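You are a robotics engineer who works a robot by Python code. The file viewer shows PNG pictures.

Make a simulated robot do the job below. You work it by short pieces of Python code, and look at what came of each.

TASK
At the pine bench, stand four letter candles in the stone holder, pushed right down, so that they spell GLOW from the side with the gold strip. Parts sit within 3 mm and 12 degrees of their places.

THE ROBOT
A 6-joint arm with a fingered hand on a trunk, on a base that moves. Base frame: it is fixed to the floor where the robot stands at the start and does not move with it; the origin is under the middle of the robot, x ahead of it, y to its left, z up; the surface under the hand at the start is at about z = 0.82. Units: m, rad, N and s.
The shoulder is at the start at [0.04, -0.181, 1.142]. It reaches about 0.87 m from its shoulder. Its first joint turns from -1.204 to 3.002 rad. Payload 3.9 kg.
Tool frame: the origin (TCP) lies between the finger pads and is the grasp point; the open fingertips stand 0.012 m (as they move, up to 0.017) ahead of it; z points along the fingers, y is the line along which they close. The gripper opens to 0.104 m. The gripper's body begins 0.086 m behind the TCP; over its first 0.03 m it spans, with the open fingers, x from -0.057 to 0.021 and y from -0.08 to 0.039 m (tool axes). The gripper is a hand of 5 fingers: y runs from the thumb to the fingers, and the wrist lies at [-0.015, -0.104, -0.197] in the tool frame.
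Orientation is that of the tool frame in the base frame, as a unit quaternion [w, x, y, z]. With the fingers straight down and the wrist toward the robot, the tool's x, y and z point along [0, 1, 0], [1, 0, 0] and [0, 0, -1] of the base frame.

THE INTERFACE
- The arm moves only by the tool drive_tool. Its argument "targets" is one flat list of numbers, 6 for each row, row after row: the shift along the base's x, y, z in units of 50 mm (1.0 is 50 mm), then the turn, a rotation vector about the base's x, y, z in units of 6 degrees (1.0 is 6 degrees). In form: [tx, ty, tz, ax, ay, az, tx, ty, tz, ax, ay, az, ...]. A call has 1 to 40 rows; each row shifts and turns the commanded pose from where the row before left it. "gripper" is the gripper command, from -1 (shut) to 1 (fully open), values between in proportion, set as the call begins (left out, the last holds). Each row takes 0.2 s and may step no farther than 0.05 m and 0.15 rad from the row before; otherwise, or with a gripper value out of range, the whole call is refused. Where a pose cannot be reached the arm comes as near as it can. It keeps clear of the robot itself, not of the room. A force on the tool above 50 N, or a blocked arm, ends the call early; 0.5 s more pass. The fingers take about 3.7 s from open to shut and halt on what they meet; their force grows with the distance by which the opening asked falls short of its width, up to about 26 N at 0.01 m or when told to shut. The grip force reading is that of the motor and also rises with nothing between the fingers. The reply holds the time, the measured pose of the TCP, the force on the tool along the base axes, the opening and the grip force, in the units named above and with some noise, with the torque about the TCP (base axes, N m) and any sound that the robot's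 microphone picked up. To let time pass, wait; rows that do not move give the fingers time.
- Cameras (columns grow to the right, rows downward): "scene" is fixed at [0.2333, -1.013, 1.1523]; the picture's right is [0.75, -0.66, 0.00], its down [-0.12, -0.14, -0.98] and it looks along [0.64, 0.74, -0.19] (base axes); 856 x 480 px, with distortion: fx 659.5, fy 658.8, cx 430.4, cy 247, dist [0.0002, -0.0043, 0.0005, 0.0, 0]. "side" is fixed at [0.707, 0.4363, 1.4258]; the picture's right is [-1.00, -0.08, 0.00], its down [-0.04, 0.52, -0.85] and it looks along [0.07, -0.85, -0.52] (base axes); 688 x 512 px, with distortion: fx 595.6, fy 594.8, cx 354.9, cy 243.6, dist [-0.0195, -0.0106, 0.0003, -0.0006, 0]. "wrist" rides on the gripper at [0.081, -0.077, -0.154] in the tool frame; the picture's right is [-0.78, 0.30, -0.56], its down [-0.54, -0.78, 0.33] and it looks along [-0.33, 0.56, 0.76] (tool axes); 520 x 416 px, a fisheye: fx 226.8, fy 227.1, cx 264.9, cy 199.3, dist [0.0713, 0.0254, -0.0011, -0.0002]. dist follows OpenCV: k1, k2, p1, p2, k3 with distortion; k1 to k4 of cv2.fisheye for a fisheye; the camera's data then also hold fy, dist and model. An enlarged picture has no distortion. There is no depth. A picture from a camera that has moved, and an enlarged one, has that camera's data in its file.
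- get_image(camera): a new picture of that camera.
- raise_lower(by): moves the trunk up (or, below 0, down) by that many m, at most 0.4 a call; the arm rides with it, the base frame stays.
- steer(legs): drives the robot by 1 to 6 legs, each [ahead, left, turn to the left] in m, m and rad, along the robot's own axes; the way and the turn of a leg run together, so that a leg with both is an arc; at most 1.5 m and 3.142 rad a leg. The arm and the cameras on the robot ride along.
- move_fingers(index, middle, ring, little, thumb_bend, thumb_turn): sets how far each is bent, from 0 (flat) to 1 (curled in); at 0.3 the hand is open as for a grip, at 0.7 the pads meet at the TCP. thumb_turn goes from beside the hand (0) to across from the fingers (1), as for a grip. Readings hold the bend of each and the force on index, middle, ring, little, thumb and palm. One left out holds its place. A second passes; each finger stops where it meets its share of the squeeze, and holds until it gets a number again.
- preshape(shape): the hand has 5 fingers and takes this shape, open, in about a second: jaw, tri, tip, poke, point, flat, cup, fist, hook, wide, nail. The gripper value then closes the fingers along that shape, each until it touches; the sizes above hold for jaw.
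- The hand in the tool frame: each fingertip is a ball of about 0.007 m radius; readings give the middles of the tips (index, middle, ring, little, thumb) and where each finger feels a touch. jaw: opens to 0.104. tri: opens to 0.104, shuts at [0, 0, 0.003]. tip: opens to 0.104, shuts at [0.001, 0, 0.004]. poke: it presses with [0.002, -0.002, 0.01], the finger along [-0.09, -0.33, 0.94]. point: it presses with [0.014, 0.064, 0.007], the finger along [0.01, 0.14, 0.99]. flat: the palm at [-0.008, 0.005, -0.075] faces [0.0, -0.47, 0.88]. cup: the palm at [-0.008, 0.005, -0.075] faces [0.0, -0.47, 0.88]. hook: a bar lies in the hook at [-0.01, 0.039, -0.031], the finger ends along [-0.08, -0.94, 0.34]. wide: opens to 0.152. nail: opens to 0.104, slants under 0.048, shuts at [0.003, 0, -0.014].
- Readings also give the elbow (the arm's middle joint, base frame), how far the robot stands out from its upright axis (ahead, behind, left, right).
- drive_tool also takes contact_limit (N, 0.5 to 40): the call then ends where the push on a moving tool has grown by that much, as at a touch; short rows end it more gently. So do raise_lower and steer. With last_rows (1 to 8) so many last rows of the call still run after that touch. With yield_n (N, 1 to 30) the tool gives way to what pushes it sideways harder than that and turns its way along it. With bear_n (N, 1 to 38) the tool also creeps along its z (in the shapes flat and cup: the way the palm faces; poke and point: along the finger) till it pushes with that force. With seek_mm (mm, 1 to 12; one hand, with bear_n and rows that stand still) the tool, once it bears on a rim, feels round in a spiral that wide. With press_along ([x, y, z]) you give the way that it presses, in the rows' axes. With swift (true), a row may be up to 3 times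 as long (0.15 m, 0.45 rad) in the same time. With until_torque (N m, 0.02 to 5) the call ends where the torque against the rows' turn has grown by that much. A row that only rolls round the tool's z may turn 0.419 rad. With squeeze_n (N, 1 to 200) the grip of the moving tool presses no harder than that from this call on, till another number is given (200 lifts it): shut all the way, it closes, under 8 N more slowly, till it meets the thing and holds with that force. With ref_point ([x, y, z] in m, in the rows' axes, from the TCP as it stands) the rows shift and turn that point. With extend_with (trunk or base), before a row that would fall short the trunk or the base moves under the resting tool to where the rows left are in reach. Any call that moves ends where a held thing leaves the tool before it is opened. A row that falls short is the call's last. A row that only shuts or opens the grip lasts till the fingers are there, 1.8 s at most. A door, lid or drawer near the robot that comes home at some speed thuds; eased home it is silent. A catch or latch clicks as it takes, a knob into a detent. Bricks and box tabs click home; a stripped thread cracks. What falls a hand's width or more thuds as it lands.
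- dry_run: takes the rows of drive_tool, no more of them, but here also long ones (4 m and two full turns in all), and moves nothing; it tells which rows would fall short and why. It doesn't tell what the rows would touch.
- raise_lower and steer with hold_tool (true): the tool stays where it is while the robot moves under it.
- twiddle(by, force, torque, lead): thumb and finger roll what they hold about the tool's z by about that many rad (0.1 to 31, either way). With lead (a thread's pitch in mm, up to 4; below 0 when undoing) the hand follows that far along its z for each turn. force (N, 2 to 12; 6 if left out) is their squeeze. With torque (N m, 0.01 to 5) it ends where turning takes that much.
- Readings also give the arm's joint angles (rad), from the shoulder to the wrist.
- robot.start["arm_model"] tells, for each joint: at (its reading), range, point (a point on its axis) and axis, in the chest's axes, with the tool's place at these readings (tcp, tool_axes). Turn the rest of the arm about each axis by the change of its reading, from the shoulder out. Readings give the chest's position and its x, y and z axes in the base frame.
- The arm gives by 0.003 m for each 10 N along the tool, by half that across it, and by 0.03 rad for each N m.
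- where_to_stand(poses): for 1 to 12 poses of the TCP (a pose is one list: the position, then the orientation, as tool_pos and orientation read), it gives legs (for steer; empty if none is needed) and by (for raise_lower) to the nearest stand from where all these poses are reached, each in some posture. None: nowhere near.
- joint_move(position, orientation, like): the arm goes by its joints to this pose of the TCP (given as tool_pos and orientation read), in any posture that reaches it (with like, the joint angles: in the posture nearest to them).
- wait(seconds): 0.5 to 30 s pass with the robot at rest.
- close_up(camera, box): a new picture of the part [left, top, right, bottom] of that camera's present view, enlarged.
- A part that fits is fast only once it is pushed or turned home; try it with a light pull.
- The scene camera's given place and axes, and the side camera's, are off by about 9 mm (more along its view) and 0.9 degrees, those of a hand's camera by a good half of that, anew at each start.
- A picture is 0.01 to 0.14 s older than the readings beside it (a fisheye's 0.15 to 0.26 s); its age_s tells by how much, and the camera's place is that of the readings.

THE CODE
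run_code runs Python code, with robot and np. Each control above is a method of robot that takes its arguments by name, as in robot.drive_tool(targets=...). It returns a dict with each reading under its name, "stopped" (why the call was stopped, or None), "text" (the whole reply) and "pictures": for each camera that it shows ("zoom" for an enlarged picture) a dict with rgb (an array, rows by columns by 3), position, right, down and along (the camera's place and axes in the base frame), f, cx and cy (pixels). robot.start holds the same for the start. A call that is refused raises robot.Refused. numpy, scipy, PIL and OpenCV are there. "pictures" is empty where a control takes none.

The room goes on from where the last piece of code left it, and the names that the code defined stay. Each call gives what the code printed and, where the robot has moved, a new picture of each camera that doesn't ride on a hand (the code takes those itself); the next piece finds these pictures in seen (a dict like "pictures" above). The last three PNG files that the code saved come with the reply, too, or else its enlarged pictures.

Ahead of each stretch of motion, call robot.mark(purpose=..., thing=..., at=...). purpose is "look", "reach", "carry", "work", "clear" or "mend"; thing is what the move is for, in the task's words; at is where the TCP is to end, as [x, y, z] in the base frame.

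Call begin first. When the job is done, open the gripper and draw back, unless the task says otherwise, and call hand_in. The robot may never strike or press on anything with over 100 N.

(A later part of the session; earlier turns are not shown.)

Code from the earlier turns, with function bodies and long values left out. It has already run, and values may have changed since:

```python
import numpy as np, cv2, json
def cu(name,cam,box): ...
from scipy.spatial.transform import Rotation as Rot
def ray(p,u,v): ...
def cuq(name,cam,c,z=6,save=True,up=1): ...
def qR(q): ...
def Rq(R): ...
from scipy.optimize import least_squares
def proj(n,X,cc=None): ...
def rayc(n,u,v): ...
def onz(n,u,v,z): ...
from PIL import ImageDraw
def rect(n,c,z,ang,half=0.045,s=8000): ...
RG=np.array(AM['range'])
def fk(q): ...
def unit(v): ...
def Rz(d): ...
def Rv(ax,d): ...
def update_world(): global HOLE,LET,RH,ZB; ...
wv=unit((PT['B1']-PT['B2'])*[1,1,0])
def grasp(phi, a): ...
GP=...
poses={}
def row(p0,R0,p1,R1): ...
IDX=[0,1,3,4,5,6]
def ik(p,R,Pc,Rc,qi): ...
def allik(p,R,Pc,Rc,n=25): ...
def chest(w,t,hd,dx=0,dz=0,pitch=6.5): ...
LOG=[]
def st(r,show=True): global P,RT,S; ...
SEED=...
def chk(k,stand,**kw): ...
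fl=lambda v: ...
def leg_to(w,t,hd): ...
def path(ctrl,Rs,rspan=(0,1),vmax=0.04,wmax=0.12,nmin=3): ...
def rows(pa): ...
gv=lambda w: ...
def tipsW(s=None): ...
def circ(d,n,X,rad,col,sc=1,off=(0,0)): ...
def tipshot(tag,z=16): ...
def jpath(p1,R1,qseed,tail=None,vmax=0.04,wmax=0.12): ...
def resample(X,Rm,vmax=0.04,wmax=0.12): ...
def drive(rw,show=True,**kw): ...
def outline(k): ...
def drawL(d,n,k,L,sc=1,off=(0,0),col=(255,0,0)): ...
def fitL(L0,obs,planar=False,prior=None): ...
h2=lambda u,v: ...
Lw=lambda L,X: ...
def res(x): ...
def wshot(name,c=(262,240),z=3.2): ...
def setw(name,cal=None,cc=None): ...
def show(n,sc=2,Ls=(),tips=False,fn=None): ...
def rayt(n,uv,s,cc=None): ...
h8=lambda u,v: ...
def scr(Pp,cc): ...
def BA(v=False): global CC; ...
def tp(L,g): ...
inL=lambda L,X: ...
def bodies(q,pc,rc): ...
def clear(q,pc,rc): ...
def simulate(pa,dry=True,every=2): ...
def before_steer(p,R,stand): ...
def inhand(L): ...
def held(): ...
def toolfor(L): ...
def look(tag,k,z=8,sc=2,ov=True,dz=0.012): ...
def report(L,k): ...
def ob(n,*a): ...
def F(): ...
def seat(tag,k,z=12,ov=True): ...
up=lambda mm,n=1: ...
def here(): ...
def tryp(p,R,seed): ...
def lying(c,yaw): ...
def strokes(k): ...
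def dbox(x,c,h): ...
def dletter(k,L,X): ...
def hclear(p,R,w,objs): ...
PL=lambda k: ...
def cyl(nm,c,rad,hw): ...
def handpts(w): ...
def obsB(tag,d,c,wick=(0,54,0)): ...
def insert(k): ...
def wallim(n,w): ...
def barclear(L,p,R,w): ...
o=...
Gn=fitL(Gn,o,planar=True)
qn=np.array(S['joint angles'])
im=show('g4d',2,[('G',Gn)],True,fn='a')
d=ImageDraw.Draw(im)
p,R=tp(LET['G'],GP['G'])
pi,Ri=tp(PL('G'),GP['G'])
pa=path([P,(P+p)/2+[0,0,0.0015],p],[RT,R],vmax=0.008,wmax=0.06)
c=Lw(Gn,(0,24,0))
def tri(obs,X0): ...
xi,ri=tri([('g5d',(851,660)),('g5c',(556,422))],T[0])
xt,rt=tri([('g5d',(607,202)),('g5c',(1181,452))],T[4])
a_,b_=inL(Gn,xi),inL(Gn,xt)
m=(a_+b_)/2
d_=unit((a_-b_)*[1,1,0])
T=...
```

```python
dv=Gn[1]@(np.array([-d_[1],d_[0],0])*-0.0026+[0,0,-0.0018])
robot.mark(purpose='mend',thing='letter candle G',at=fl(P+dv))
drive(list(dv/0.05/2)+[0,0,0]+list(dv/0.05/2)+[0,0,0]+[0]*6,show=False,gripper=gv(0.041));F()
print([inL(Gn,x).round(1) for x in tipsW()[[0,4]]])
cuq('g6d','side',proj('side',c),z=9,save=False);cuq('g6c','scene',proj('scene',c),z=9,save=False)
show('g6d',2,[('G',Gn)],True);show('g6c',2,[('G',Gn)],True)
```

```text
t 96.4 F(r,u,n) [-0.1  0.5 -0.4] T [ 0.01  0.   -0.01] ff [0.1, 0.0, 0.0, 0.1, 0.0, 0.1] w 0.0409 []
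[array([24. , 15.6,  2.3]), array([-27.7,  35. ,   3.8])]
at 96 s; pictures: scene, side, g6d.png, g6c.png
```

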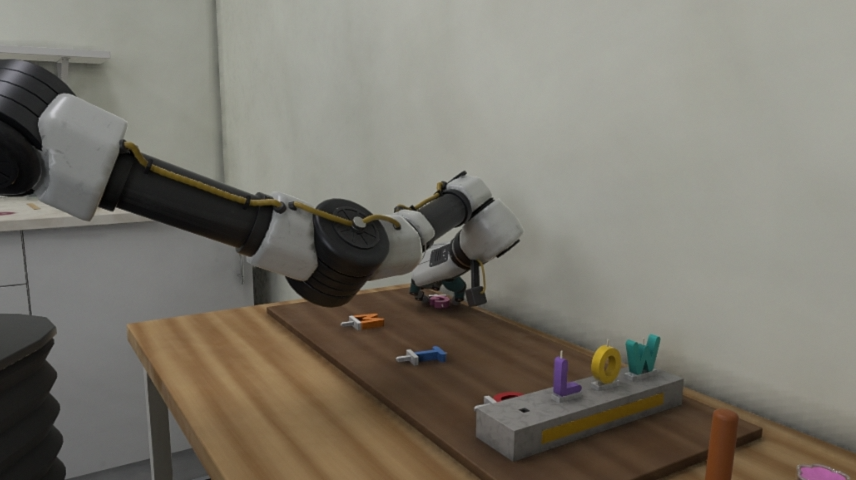

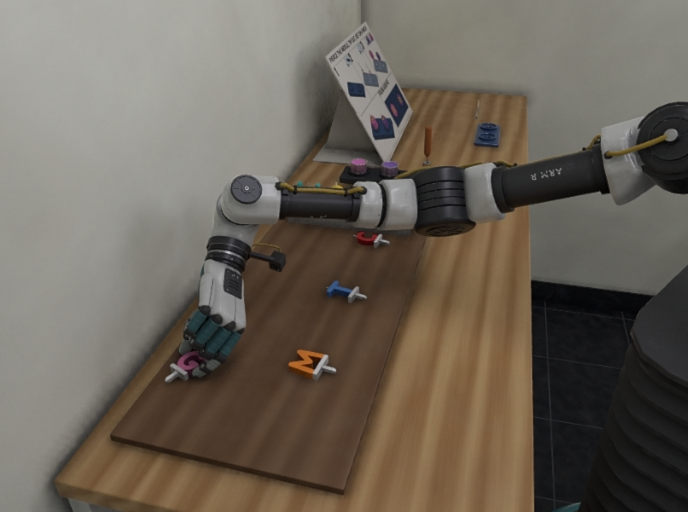

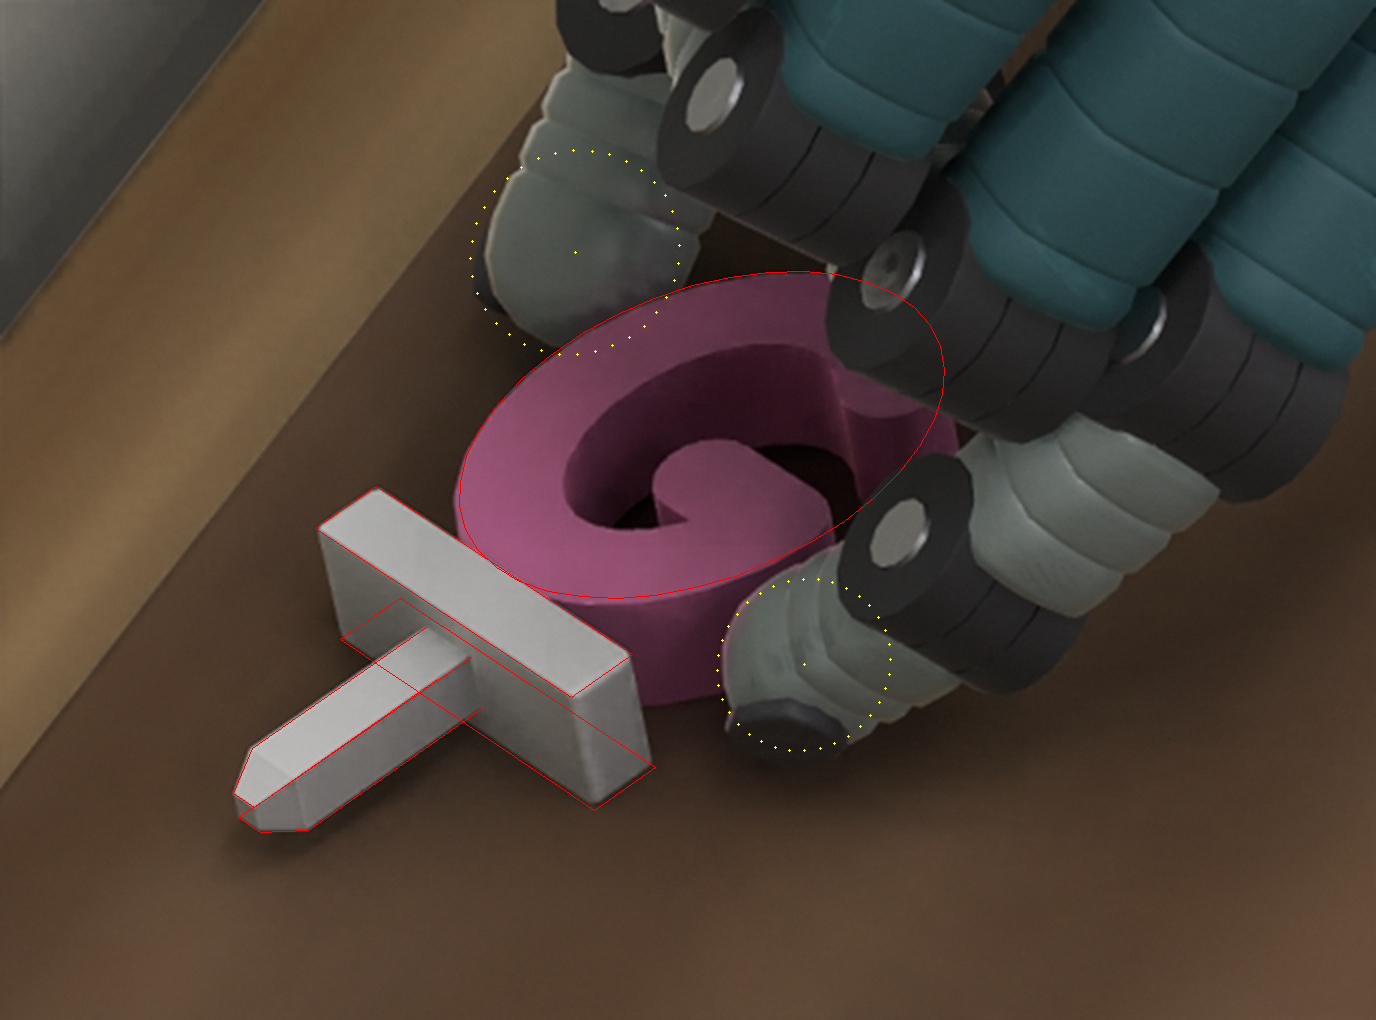

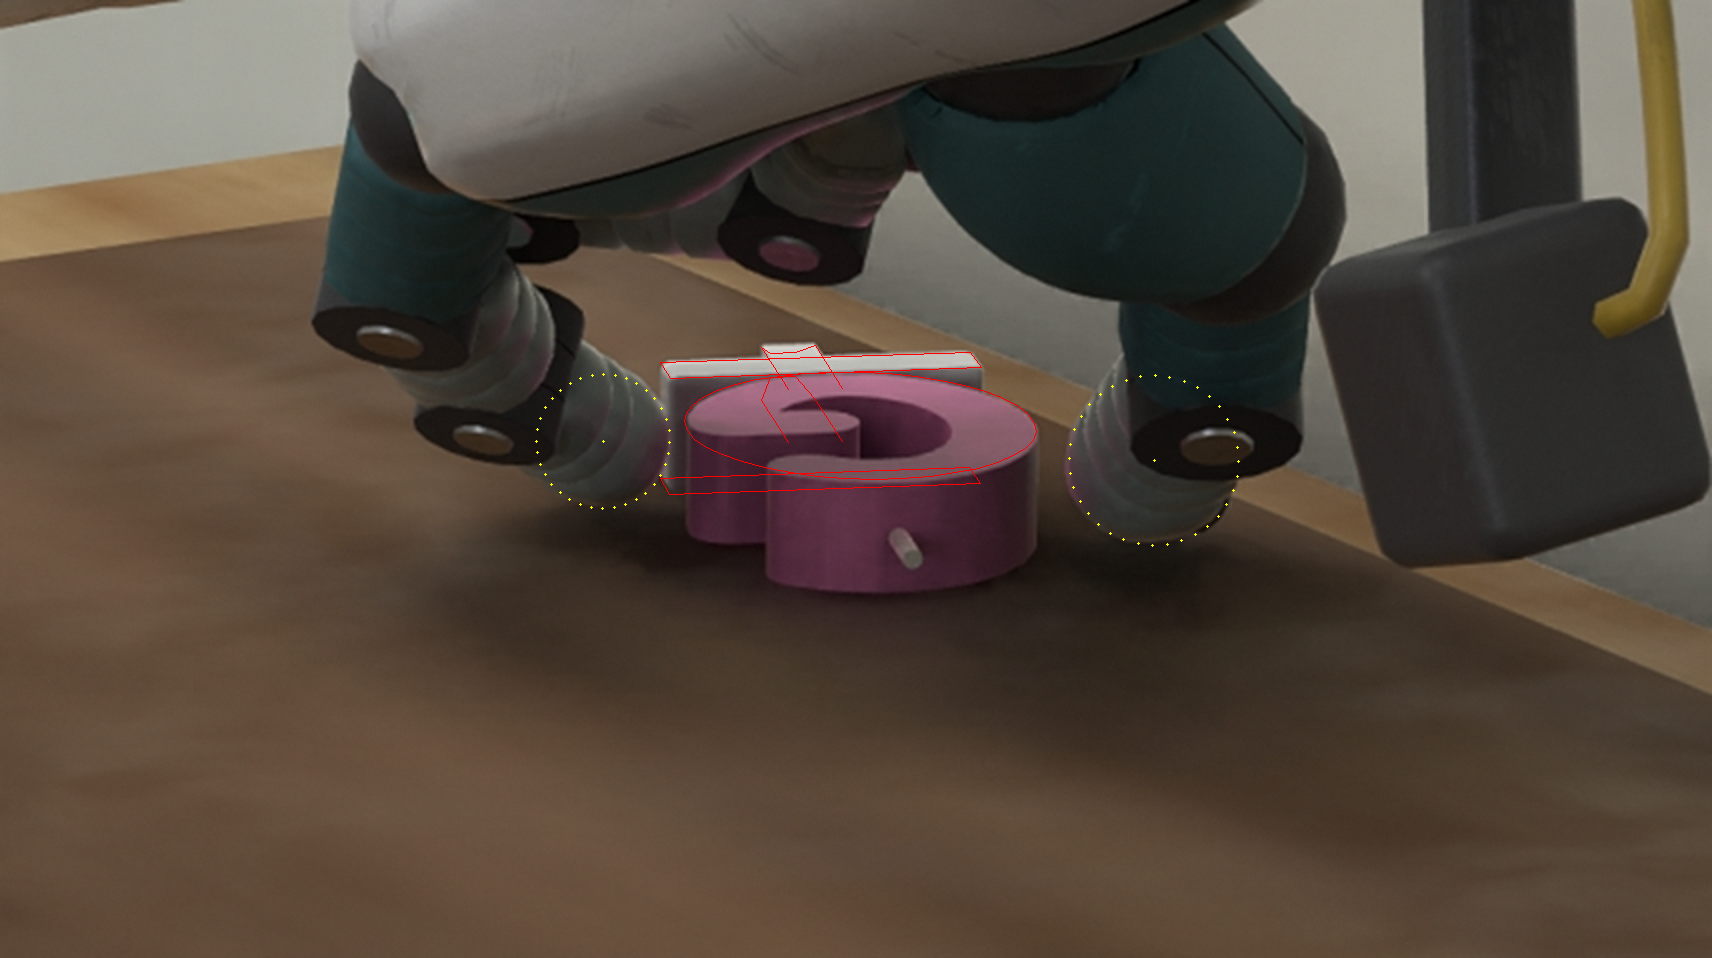

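```python
robot.mark(purpose='reach',thing='letter candle G',at=fl(P))
drive([0]*6*4,show=False,gripper=-1,squeeze_n=7.5);F()
print([inL(Gn,x).round(1) for x in tipsW()[[0,4]]],S['touch'],S['fingertips'][0],S['fingertips'][4])
cuq('g7d','side',proj('side',c),z=9,save=False);cuq('g7c','scene',proj('scene',c),z=9,save=False)
show('g7d',2,[('G',Gn)],True);show('g7c',2,[('G',Gn)],True)
```

```text
t 98.2 F(r,u,n) [0.1 0.1 0. ] T [-0.01 -0.02  0.  ] ff [7.8, 0.0, 0.0, 0.0, 7.6, 0.0] w 0.0299 []
[array([18.5, 18.6,  2.5]), array([-22.5,  33.6,   3.8])] [[-0.0001, 0.0168, 0.0036], None, None, None, [0.0014, -0.0179, 0.0019]] [0.0012, 0.0208, 0.0035] [0.0002, -0.0228, 0.0027]
at 98 s; pictures: scene, side, g7d.png, g7c.png
```

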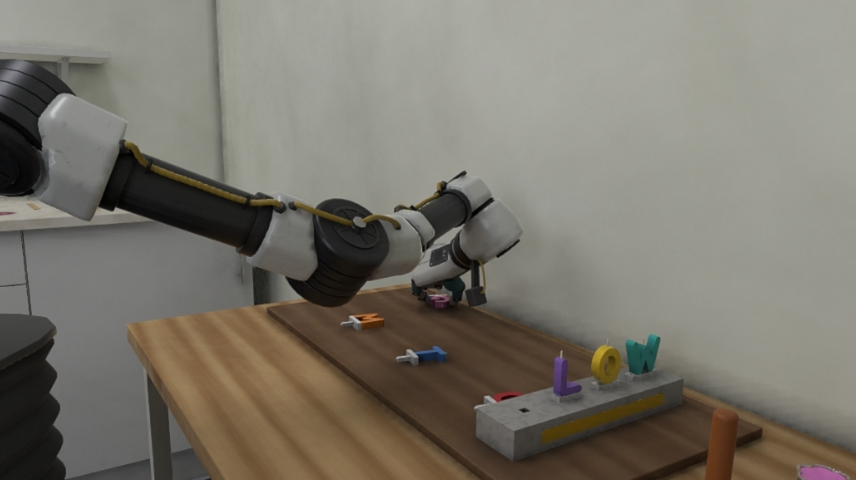

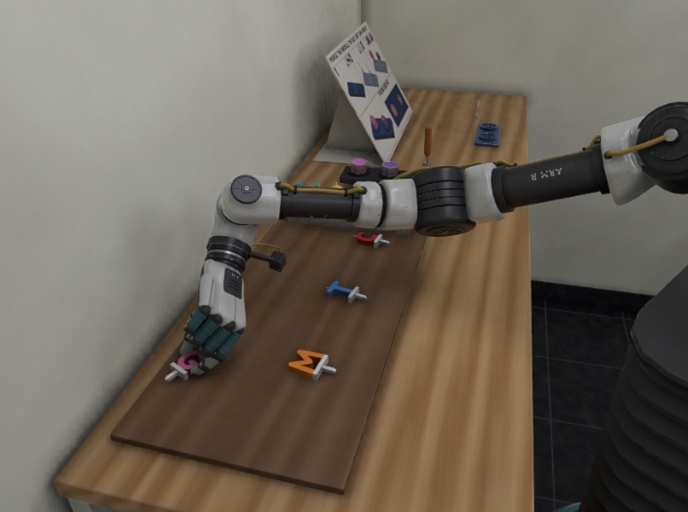

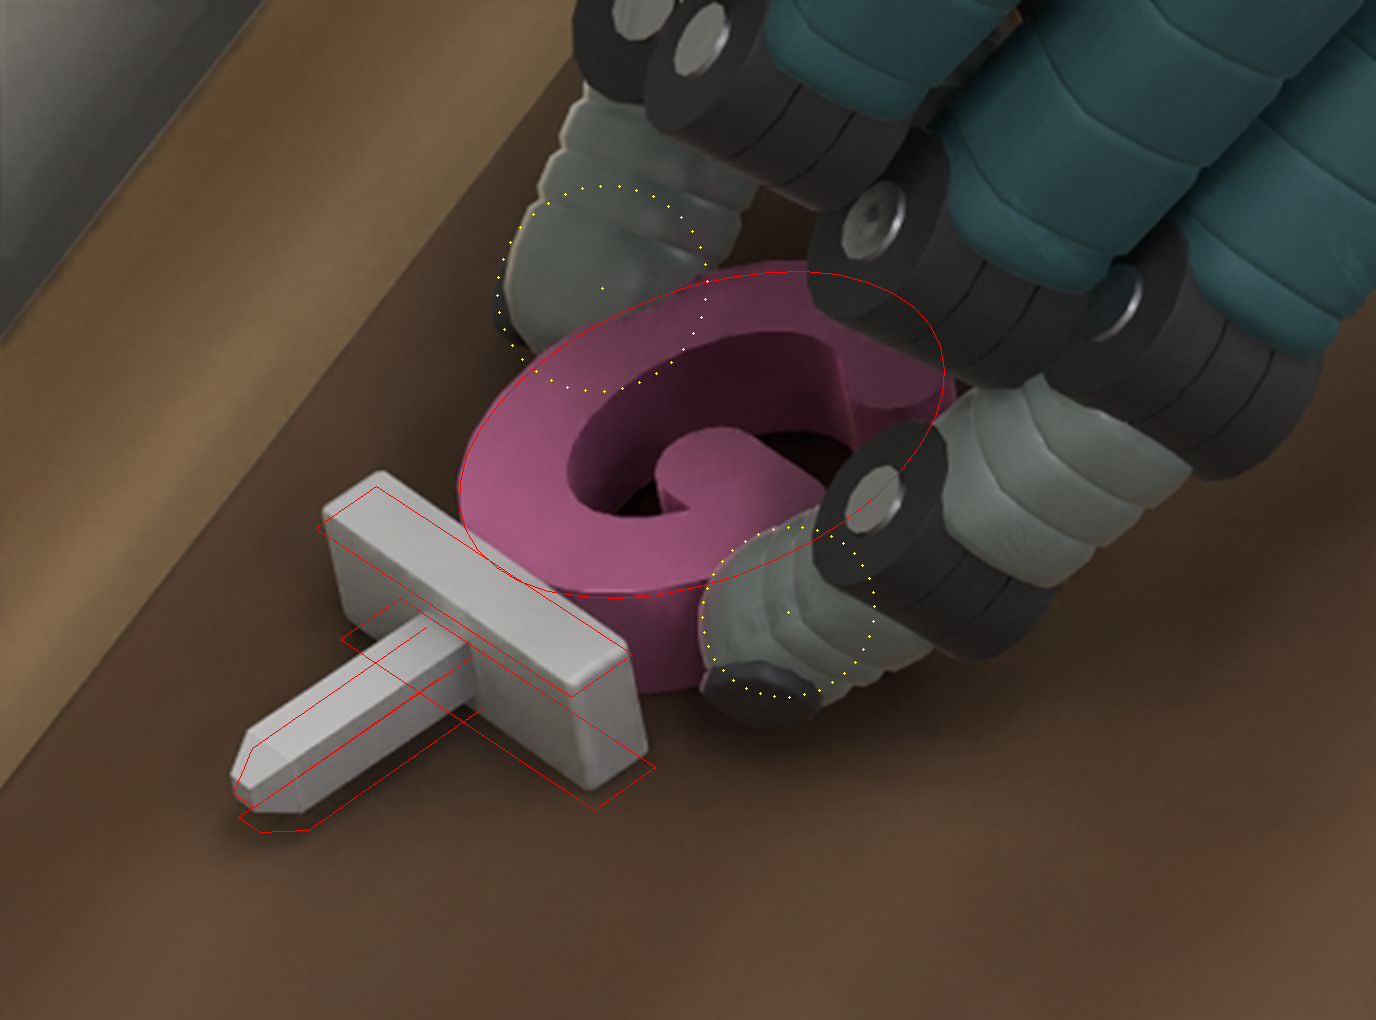

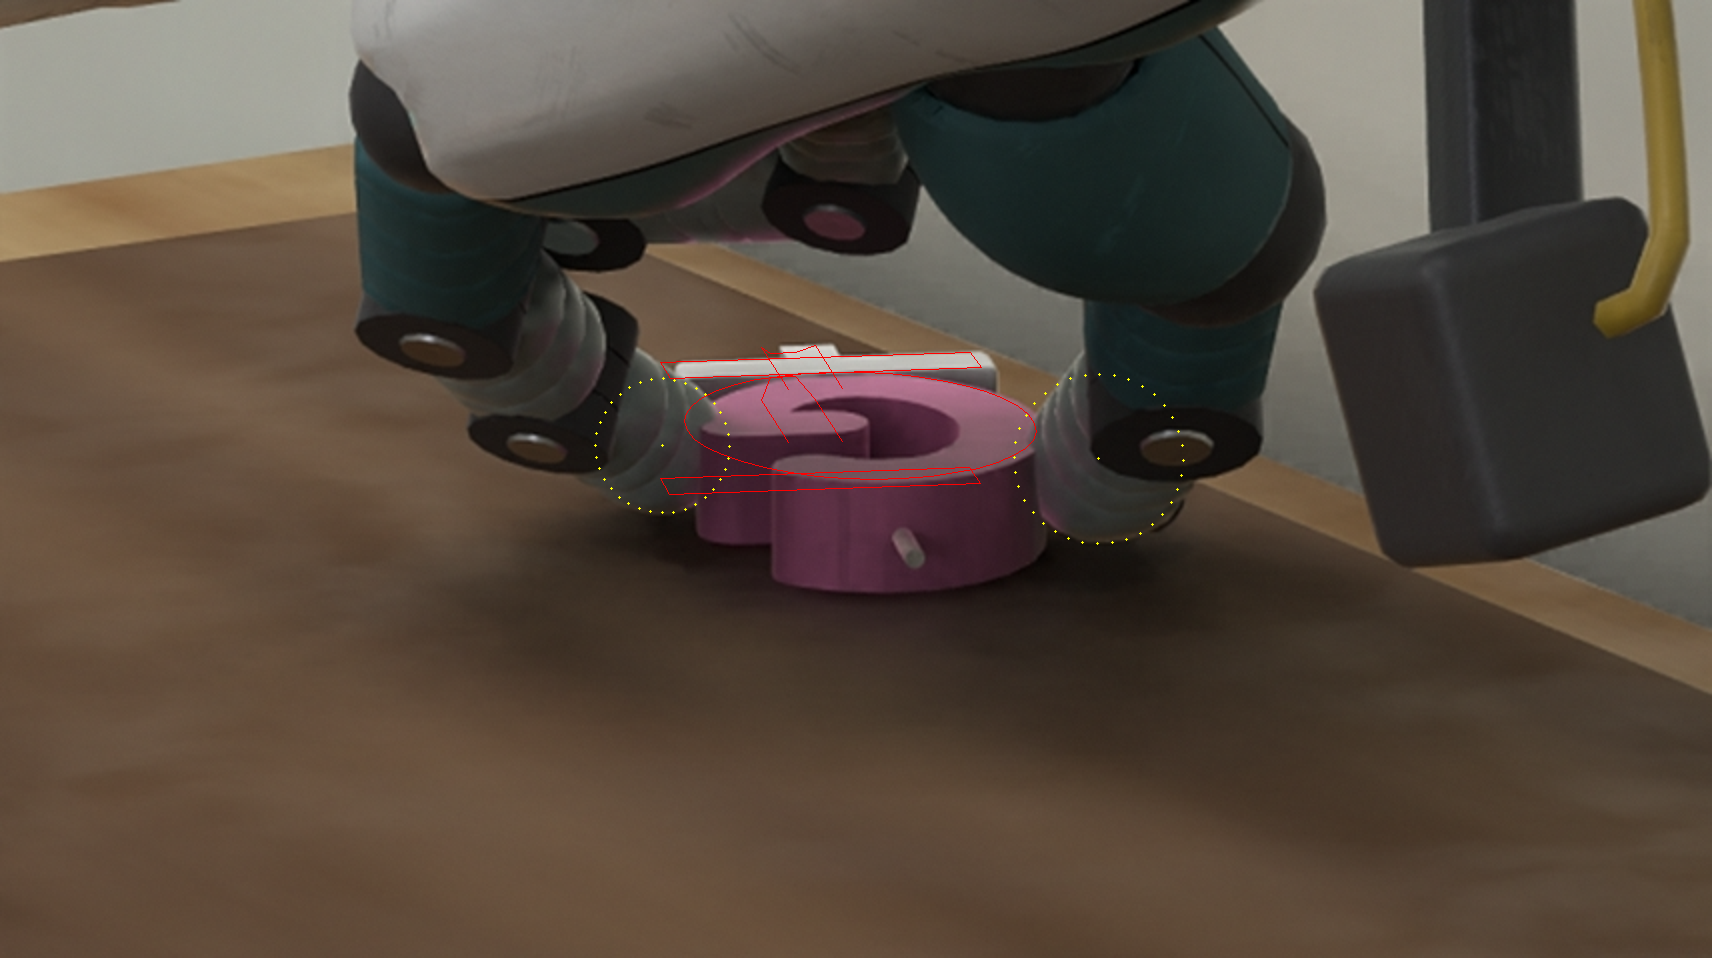

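```python
o=ob('g7d',((-15.8,0,6),(320,510)),((-15.8,6,6),(381,468)),((15.8,0,6),(570,688)),((15.8,6,6),(627,642)),((15.8,0,-6),(590,796)),((15.8,6,-6),(650,752)),((-15.8,0,-6),(344,616)),((0,-20,0),(241,795)))+ob('g7c',((0,54,0),(915,559)))
Gh=fitL(Gn,o,planar=True);IH=inhand(Gh)
pi,Ri=toolfor(PL('G'));poses['Gi']=(pi,Ri)
print('SEED',np.round(SEED['Gi'],2),'q now',S['joint angles'])
print(hclear(pi,Ri,0.030,{'L':PL('L')}),hclear(pi,Ri,0.040,{'L':PL('L')}))
print('here',tryp(pi,Ri,SEED['Gi']))
for stand in [(0.225,-0.16,48),(0.225,-0.16,35),(0.225,-0.16,25),(0.225,-0.16,18),(0.225,-0.16,10),(0.225,-0.25,25),(0.225,-0.25,10),(0.225,-0.35,48),(0.225,-0.35,30)]:
    r=chk('Gi',stand)
    if r is None: print(stand,None);continue
    print(stand,r[0][IDX].round(2),r[1].round(3),round(r[2],2),clear(r[0],*chest(*stand)))
print(RG)
```

```text
fit [ 0.0007 -0.0018 -0.0242] res mm [-0.11 -0.07 -0.    0.05 -0.3  -0.37  0.15 -0.06 -0.03  0.02  0.12  0.15 -0.06  0.42  0.1  -0.17 -0.1   0.43]
SEED [ 0.54  1.    0.    1.23  1.8  -1.2   0.38] q now [0.672, 0.997, 0.0, 0.984, 1.695, -1.312, -2.199]
{'holder': (9.0, 'inail'), 'board': (40.7, 'inail'), 'L': (5.0, 'iDIP')} {'holder': (7.4, 'inail'), 'board': (39.1, 'inail'), 'L': (1.8, 'iDIP')}
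here None
(0.225, -0.16, 48) None
(0.225, -0.16, 35) None
(0.225, -0.16, 25) None
(0.225, -0.16, 18) None
(0.225, -0.16, 10) None
(0.225, -0.25, 25) None
(0.225, -0.25, 10) [ 0.02  1.43  1.76  1.81 -0.86  0.74] [ 0.333 -0.775  1.094] 0.75 {'awl': (0.067, 'flange'), 'wall': (0.208, 'palm'), 'bench': (0.059, 'palm')}
(0.225, -0.35, 48) None
(0.225, -0.35, 30) None
[[-1.1519  2.9671]
 [-0.4014  2.5656]
 [ 0.      0.    ]
 [ 0.0349  2.5133]
 [-2.8623  2.8623]
 [-2.0071  2.0071]
 [-3.002   3.002 ]]
at 98 s; pictures: none, as the robot has not moved
```

```python
rng=np.random.default_rng(0)
def sols(p,R,stand,n=14):
    pc,rc=chest(*stand);out=[]
    for i in range(n):
        s=RG[:,0]+(RG[:,1]-RG[:,0])*rng.uniform(0.1,0.9,7)
        q,ok=ik(p,R,pc,rc,s)
        if ok and not any(np.abs(q-o_).max()<0.05 for o_ in out): out.append(q)
    return out
for stand in [(0.225,-0.16,48),(0.225,-0.16,25),(0.225,-0.16,10),(0.225,-0.16,0),(0.225,-0.25,10),(0.225,-0.25,0),(0.225,-0.35,10),(0.225,-0.35,0)]:
    print(stand,[(q[IDX].round(2).tolist(),clear(q,*chest(*stand))['awl']) for q in sols(pi,Ri,stand)])
for l in LOG:
    if l['finger forces'][0]>3 and l['tool_pos'][1]<-0.55 and l['tool_pos'][2]<0.9: print(l['t'],l['tool_pos'],l['joint angles'],l['robot x, y, heading'],l['chest position'])
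```

```text
(0.225, -0.16, 48) []
(0.225, -0.16, 25) []
(0.225, -0.16, 10) [([2.19, 0.99, -0.86, 0.38, -1.04, -0.42], (0.067, 'flange')), ([3.74, 2.05, -1.1, -1.56, -1.42, 0.31], (0.067, 'flange')), ([0.06, 1.32, 1.1, -1.05, 1.13, 3.17], (0.002, 'wr')), ([0.06, 1.32, 1.1, 5.23, 1.14, -3.12], (0.002, 'wr'))]
(0.225, -0.16, 0) [([-0.88, 2.11, 1.28, 0.34, 0.78, 2.49], (0.049, 'wr')), ([0.59, 0.92, 1.44, 1.44, -1.48, 0.51], (0.067, 'flange')), ([0.66, 0.91, 0.98, -1.69, 1.48, 3.23], (-0.001, 'wr')), ([0.66, 0.91, 0.98, -1.69, 1.48, -3.05], (-0.001, 'wr')), ([-0.9, 2.36, 1.09, -2.68, -0.9, -0.47], (0.067, 'flange')), ([0.59, 0.92, 1.44, -4.84, -1.48, 0.51], (0.067, 'flange')), ([0.59, 0.92, 1.44, 1.44, 4.8, 0.51], (0.067, 'flange'))]
(0.225, -0.25, 10) [([0.02, 1.43, 1.76, 1.81, -0.86, 0.74], (0.067, 'flange')), ([-0.51, 1.74, 1.46, -0.38, 0.61, 3.02], (0.011, 'wr')), ([0.17, 1.22, 1.33, -1.31, 1.09, -2.82], (-0.006, 'wr')), ([-0.48, 2.03, 1.59, 2.93, -0.51, 0.01], (0.067, 'flange')), ([0.17, 1.22, 1.33, -1.31, 1.09, 3.46], (-0.006, 'wr')), ([0.02, 1.43, 1.76, -4.47, -0.86, 0.74], (0.067, 'flange'))]
(0.225, -0.25, 0) [([0.57, 0.76, 1.66, 1.26, -1.5, 0.72], (0.067, 'flange')), ([0.62, 0.81, 1.23, 4.49, 1.44, -2.82], (-0.006, 'wr')), ([-0.82, 2.22, 1.55, 0.5, 0.53, 2.43], (0.053, 'wr')), ([0.62, 0.81, 1.23, -1.79, 1.44, -2.82], (-0.006, 'wr')), ([0.57, 0.76, 1.66, -5.02, -1.5, 0.72], (0.067, 'flange')), ([-0.84, 2.5, 1.32, 3.74, -0.71, -0.49], (0.067, 'flange')), ([0.62, 0.81, 1.23, -1.79, 1.44, 3.46], (-0.006, 'wr'))]
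(0.225, -0.35, 10) [([0.31, 0.94, 1.92, 1.26, -1.26, 1.02], (0.067, 'flange')), ([0.37, 0.97, 1.49, -1.7, 1.22, -2.53], (0.0, 'wr')), ([-0.65, 2.0, 1.73, 0.09, 0.28, 2.79], (0.027, 'wr')), ([-0.65, 2.0, 1.73, 0.09, 0.28, -3.49], (0.027, 'wr')), ([0.37, 0.97, 1.49, -1.7, 1.22, 3.75], (0.0, 'wr')), ([0.31, 0.94, 1.92, 1.26, -1.26, -5.26], (0.067, 'flange'))]
(0.225, -0.35, 0) [([-0.85, 2.71, 1.43, -2.27, -0.59, -0.57], (0.067, 'flange')), ([0.64, 0.61, 1.4, -2.01, 1.47, -2.63], (-0.003, 'wr')), ([0.61, 0.46, 1.78, 0.97, -1.63, 0.83], (0.067, 'flange')), ([3.99, 2.77, 4.92, 4.01, -1.59, -5.67], (0.067, 'flange')), ([0.64, 0.61, 1.4, 4.28, 1.47, -2.63], (-0.003, 'wr')), ([0.64, 0.61, 1.4, -2.01, 1.47, 3.66], (-0.003, 'wr')), ([-0.81, 2.52, 1.81, 1.2, 0.39, 1.98], (0.067, 'flange'))]
22.4 [0.8955, -0.6381, 0.881] [0.813, 0.866, 0.0, 0.983, 1.333, -1.152, 0.171] [0.1772, -0.2651, 0.248] [0.18, -0.265, 1.1469]
23.8 [0.8951, -0.6375, 0.8786] [0.817, 0.862, 0.0, 0.969, 1.337, -1.147, 0.155] [0.1772, -0.2651, 0.246] [0.1795, -0.2655, 1.1457]
25.1 [0.8964, -0.6388, 0.8809] [0.815, 0.867, 0.0, 0.984, 1.332, -1.155, 0.175] [0.1772, -0.2651, 0.246] [0.1813, -0.2663, 1.1458]
27.4 [0.8972, -0.6374, 0.8801] [0.826, 0.86, 0.0, 0.956, 1.342, -1.147, 0.143] [0.1772, -0.2651, 0.246] [0.1801, -0.2661, 1.146]
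35.0 [0.9239, -0.5642, 0.8452] [0.955, 0.281, 0.0, 1.005, -0.26, -1.29, 0.133] [0.1772, -0.2651, 0.246] [0.1815, -0.2645, 1.1469]
55.8 [0.8381, -0.6296, 0.8907] [0.429, 0.894, 0.0, 1.522, 1.337, -0.763, 0.239] [0.1794, -0.2594, 0.118] [0.1796, -0.2649, 1.1451]
78.4 [0.7715, -0.6181, 0.8893] [0.394, 1.091, 0.0, 1.424, 1.627, -0.962, 0.295] [0.2038, -0.1479, 0.034] [0.2025, -0.1545, 1.1465]
at 98 s; pictures: none, as the robot has not moved
```

```python
stand=(0.225,-0.16,2)
SEED['Gi']=np.array([0.59,0.92,0,1.44,1.44,-1.48,0.51])
for hd in (0,2,4,6):
    for dz in (0,0.08):
        q,ok=ik(pi+[0,0,dz],Ri,*chest(0.225,-0.16,hd),SEED['Gi']);print(hd,dz,ok,q[IDX].round(2))
pb,Rb=before_steer(pi+[0,0,0.075],Ri,stand)
print(pb,tryp(pb,Rb,SEED['Gi']))
pc,rc=here()
qa,_=ik(P,RT,pc,rc,S['joint angles']);qb,ok=ik(pb,Rb,pc,rc,SEED['Gi'])
q1,_=ik(P+[0,0,0.08]-0.02*wv,RT,pc,rc,qa)
for f in np.linspace(0,1,11):
    q=q1+(qb-q1)*f;pp,RR,_=fk(q);pp=rc@pp+pc;RR=rc@RR
    print(round(f,1),pp.round(3),'w',round(pp@wv,3),q[IDX].round(2),clear(q,pc,rc),hclear(pp,RR,0.03,{})['board'])
print('direct rot deg',np.degrees(Rot.from_matrix(Rb@RT.T).as_rotvec()))
print(leg_to(*stand))
```

```text
0 0 True [ 0.59  0.92  1.44  1.44 -1.48  0.51]
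0 0.08 True [ 0.73  0.96  1.48  1.47 -1.61  0.63]
2 0 True [ 0.51  1.01  1.46  1.52 -1.41  0.52]
2 0.08 True [ 0.65  1.07  1.51  1.56 -1.53  0.63]
4 0 True [ 0.42  1.11  1.48  1.62 -1.32  0.52]
4 0.08 True [ 0.54  1.18  1.52  1.67 -1.43  0.63]
6 0 True [ 0.3   1.23  1.49  1.75 -1.2   0.51]
6 0.08 True [ 0.4   1.34  1.54  1.82 -1.29  0.61]
[ 0.8581 -0.1086  0.9642] ([0.65, 1.06, 1.51, 1.55, -1.53, 0.63], {'wall': (0.103, 'wr'), 'bench': (0.099, 'elbow')})
0.0 [ 0.978 -0.176  0.923] w 0.994 [ 0.58  1.15  1.23  1.81 -1.27 -1.99] {'awl': (0.326, 'elbow'), 'wall': (0.054, 'wr'), 'bench': (0.115, 'elbow')} (81.2, 'thumb')
0.1 [ 0.963 -0.171  0.92 ] w 0.979 [ 0.59  1.14  1.26  1.78 -1.3  -1.73] {'awl': (0.328, 'elbow'), 'wall': (0.058, 'wr'), 'bench': (0.113, 'elbow')} (74.9, 'tnail')
0.2 [ 0.948 -0.167  0.919] w 0.963 [ 0.59  1.13  1.29  1.76 -1.32 -1.46] {'awl': (0.329, 'elbow'), 'wall': (0.062, 'wr'), 'bench': (0.112, 'elbow')} (71.1, 'tnail')
0.3 [ 0.933 -0.162  0.92 ] w 0.947 [ 0.6   1.12  1.32  1.73 -1.35 -1.2 ] {'awl': (0.331, 'elbow'), 'wall': (0.066, 'wr'), 'bench': (0.11, 'elbow')} (70.4, 'tnail')
0.4 [ 0.918 -0.157  0.923] w 0.931 [ 0.61  1.11  1.34  1.71 -1.38 -0.94] {'awl': (0.333, 'elbow'), 'wall': (0.071, 'wr'), 'bench': (0.108, 'elbow')} (72.9, 'tnail')
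0.5 [ 0.903 -0.15   0.927] w 0.916 [ 0.62  1.1   1.37  1.68 -1.4  -0.68] {'awl': (0.335, 'elbow'), 'wall': (0.075, 'wr'), 'bench': (0.107, 'elbow')} (78.2, 'tnail')
0.6 [ 0.89  -0.143  0.933] w 0.902 [ 0.62  1.09  1.4   1.65 -1.43 -0.42] {'awl': (0.336, 'elbow'), 'wall': (0.08, 'wr'), 'bench': (0.105, 'elbow')} (86.1, 'tnail')
0.7 [ 0.879 -0.136  0.94 ] w 0.889 [ 0.63  1.08  1.42  1.63 -1.45 -0.15] {'awl': (0.338, 'elbow'), 'wall': (0.086, 'wr'), 'bench': (0.103, 'elbow')} (96.0, 'tnail')
0.8 [ 0.87  -0.127  0.948] w 0.879 [ 0.64  1.08  1.45  1.6  -1.48  0.11] {'awl': (0.34, 'elbow'), 'wall': (0.091, 'wr'), 'bench': (0.102, 'elbow')} (105.2, 'inail')
0.9 [ 0.863 -0.118  0.956] w 0.87 [ 0.64  1.07  1.48  1.57 -1.51  0.37] {'awl': (0.342, 'elbow'), 'wall': (0.097, 'wr'), 'bench': (0.1, 'elbow')} (110.5, 'inail')
1.0 [ 0.858 -0.109  0.964] w 0.864 [ 0.65  1.06  1.51  1.55 -1.53  0.63] {'awl': (0.345, 'elbow'), 'wall': (0.103, 'wr'), 'bench': (0.099, 'elbow')} (115.7, 'inail')
direct rot deg [ -2.7788 102.0131 -83.2183]
[[0.004266372180084856, 0.0016075167864288637, -0.8020934149601133]]
at 98 s; pictures: none, as the robot has not moved
```

```python
sm=lambda x:(lambda y:y*y*(3-2*y))(np.clip(x,0,1))
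X=[];Rm=[]
for f in np.linspace(0,1,200):
    s1=1-(1-min(f/0.3,1))**2;g=np.clip((f-0.06)/0.94,0,1);s2=(g*g/0.3 if g<0.15 else g-0.075)/0.925
    pp,RR,_=fk(qa+(q1-qa)*s1+(qb-q1)*s2);X.append(rc@pp+pc);Rm.append(rc@RR)
X=np.array(X);X[0]=P;Rm[0]=RT
paG=resample(X,Rm,0.02,0.135)
print(len(paG[0]));simulate(paG)
objs={k:PL(k) for k in 'LOW'}
for hd in np.linspace(48,2,10):
    pc2,rc2=chest(0.225,-0.16,hd);pp,RR,_=fk(qb);pp=rc2@pp+pc2;RR=rc2@RR
    mz=min((c_[2]-r_,n_) for n_,c_,r_ in bodies(qb,pc2,rc2))
    print(round(hd),pp.round(3),clear(qb,pc2,rc2),hclear(pp,RR,0.03,objs),mz)
```

```text
23
0 True [ 0.998 -0.179  0.843] [ 0.71  0.98  0.93  1.67 -1.33 -2.23] {'awl': (0.364, 'elbow'), 'wall': (0.034, 'wr'), 'bench': (0.038, 'cam')}
2 True [ 0.998 -0.182  0.864] [ 0.68  1.02  1.01  1.7  -1.32 -2.17] {'awl': (0.353, 'elbow'), 'wall': (0.036, 'wr'), 'bench': (0.058, 'cam')}
4 True [ 0.985 -0.179  0.901] [ 0.62  1.1   1.15  1.76 -1.3  -1.99] {'awl': (0.336, 'elbow'), 'wall': (0.046, 'wr'), 'bench': (0.099, 'cam')}
6 True [ 0.96  -0.171  0.917] [ 0.59  1.13  1.26  1.77 -1.31 -1.65] {'awl': (0.329, 'elbow'), 'wall': (0.058, 'wr'), 'bench': (0.112, 'elbow')}
8 True [ 0.94  -0.165  0.919] [ 0.6   1.13  1.3   1.75 -1.34 -1.34] {'awl': (0.33, 'elbow'), 'wall': (0.064, 'wr'), 'bench': (0.111, 'elbow')}
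10 True [ 0.923 -0.159  0.921] [ 0.61  1.12  1.33  1.71 -1.37 -1.04] {'awl': (0.332, 'elbow'), 'wall': (0.069, 'wr'), 'bench': (0.109, 'elbow')}
12 True [ 0.906 -0.152  0.926] [ 0.61  1.11  1.36  1.68 -1.4  -0.73] {'awl': (0.334, 'elbow'), 'wall': (0.074, 'wr'), 'bench': (0.107, 'elbow')}
14 True [ 0.891 -0.144  0.933] [ 0.62  1.09  1.39  1.65 -1.43 -0.43] {'awl': (0.336, 'elbow'), 'wall': (0.08, 'wr'), 'bench': (0.105, 'elbow')}
16 True [ 0.878 -0.135  0.941] [ 0.63  1.08  1.43  1.62 -1.46 -0.13] {'awl': (0.339, 'elbow'), 'wall': (0.086, 'wr'), 'bench': (0.103, 'elbow')}
18 True [ 0.868 -0.125  0.95 ] [ 0.64  1.07  1.46  1.59 -1.49  0.17] {'awl': (0.341, 'elbow'), 'wall': (0.092, 'wr'), 'bench': (0.102, 'elbow')}
20 True [ 0.861 -0.114  0.959] [ 0.64  1.06  1.49  1.56 -1.52  0.47] {'awl': (0.343, 'elbow'), 'wall': (0.099, 'wr'), 'bench': (0.1, 'elbow')}
22 True [ 0.858 -0.109  0.964] [ 0.65  1.06  1.5   1.55 -1.53  0.63] {'awl': (0.345, 'elbow'), 'wall': (0.103, 'wr'), 'bench': (0.099, 'elbow')}
every row is in reach
48 [ 0.862 -0.103  0.967] {'awl': (0.35, 'elbow'), 'wall': (0.101, 'wr'), 'bench': (0.102, 'elbow')} {'holder': (447.8, 'little'), 'board': (118.4, 'inail'), 'L': (461.6, 'thumb'), 'O': (459.9, 'thumb'), 'W': (461.3, 'little')} (np.float64(0.9327506941926039), 'elbow')
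43 [ 0.867 -0.163  0.967] {'awl': (0.313, 'elbow'), 'wall': (0.097, 'wr'), 'bench': (0.102, 'elbow')} {'holder': (384.9, 'little'), 'board': (118.4, 'inail'), 'L': (404.6, 'thumb'), 'O': (398.0, 'little'), 'W': (396.5, 'little')} (np.float64(0.9327506941926039), 'elbow')
38 [ 0.868 -0.224  0.967] {'awl': (0.279, 'elbow'), 'wall': (0.1, 'wr'), 'bench': (0.102, 'elbow')} {'holder': (322.5, 'little'), 'board': (118.4, 'inail'), 'L': (347.7, 'thumb'), 'O': (333.8, 'little'), 'W': (331.5, 'little')} (np.float64(0.9327506941926039), 'elbow')
33 [ 0.863 -0.284  0.967] {'awl': (0.251, 'elbow'), 'wall': (0.099, 'palm'), 'bench': (0.102, 'elbow')} {'holder': (261.9, 'little'), 'board': (118.4, 'inail'), 'L': (286.8, 'little'), 'O': (269.7, 'little'), 'W': (267.2, 'little')} (np.float64(0.9327506941926039), 'elbow')
28 [ 0.852 -0.343  0.967] {'awl': (0.231, 'elbow'), 'wall': (0.104, 'palm'), 'bench': (0.102, 'elbow')} {'holder': (205.1, 'little'), 'board': (118.4, 'inail'), 'L': (226.1, 'little'), 'O': (206.7, 'little'), 'W': (204.5, 'little')} (np.float64(0.9327506941926039), 'elbow')
22 [ 0.837 -0.401  0.967] {'awl': (0.219, 'elbow'), 'wall': (0.115, 'palm'), 'bench': (0.102, 'elbow')} {'holder': (155.9, 'little'), 'board': (118.4, 'inail'), 'L': (167.5, 'little'), 'O': (146.6, 'little'), 'W': (146.5, 'little')} (np.float64(0.9327506941926039), 'elbow')
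17 [ 0.816 -0.457  0.967] {'awl': (0.211, 'fore'), 'wall': (0.132, 'palm'), 'bench': (0.102, 'elbow')} {'holder': (113.9, 'little'), 'board': (118.4, 'inail'), 'L': (111.8, 'little'), 'O': (93.0, 'little'), 'W': (101.1, 'little')} (np.float64(0.9327506941926039), 'elbow')
12 [ 0.79  -0.512  0.967] {'awl': (0.197, 'fore'), 'wall': (0.151, 'palm'), 'bench': (0.102, 'elbow')} {'holder': (88.7, 'little'), 'board': (118.4, 'inail'), 'L': (59.5, 'little'), 'O': (59.4, 'little'), 'W': (85.4, 'little')} (np.float64(0.9327506941926039), 'elbow')
7 [ 0.76  -0.564  0.967] {'awl': (0.158, 'flange'), 'wall': (0.176, 'palm'), 'bench': (0.102, 'elbow')} {'holder': (87.4, 'little'), 'board': (118.4, 'inail'), 'L': (35.0, 'little'), 'O': (59.2, 'ring'), 'W': (94.4, 'ring')} (np.float64(0.9327506941926039), 'elbow')
2 [ 0.725 -0.613  0.967] {'awl': (0.115, 'flange'), 'wall': (0.207, 'palm'), 'bench': (0.109, 'elbow')} {'holder': (86.7, 'inail'), 'board': (118.4, 'inail'), 'L': (38.6, 'inail'), 'O': (87.1, 'mid'), 'W': (122.4, 'mid')} (np.float64(0.9327506941926039), 'elbow')
at 98 s; pictures: scene, side
```

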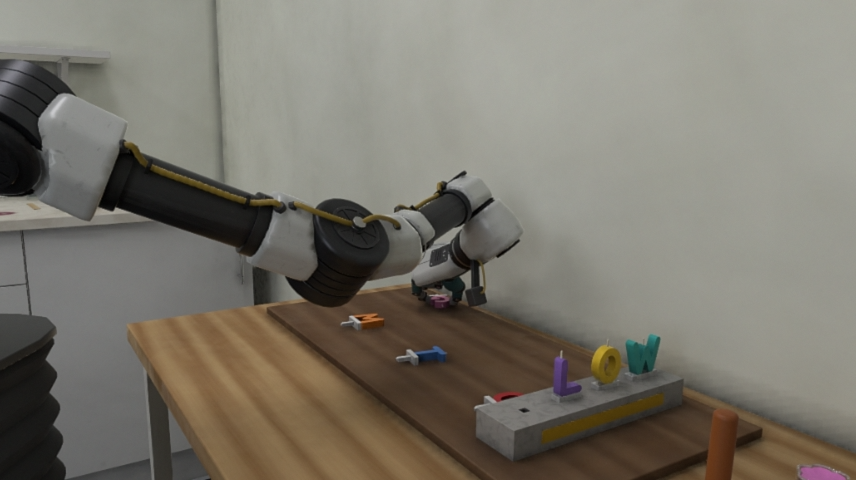

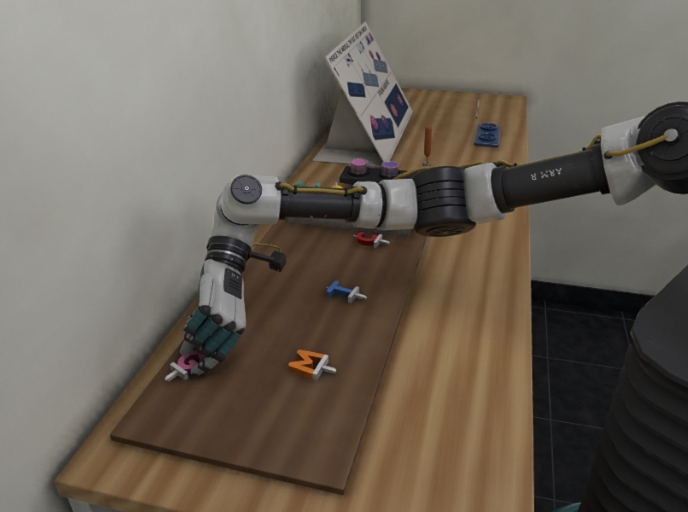

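```python
robot.mark(purpose='carry',thing='letter candle G',at=fl(pi+[0,0,0.0235]))
r=drive(rows(paG),show=False);F()
print(P,S['joint angles'])
look('g8','G',z=5,dz=0.014,ov=True)
```

```text
t 103.1 F(r,u,n) [ 0.3 -0.1 -0.6] T [-0.02  0.01 -0.01] ff [7.2, 0.1, 0.0, 0.0, 7.1, 0.1] w 0.0295 []
[ 0.8577 -0.1074  0.9658] [0.63, 1.075, 0.0, 1.536, 1.566, -1.513, 0.653]
at 103 s; pictures: scene, side, g8c.png, g8d.png
```

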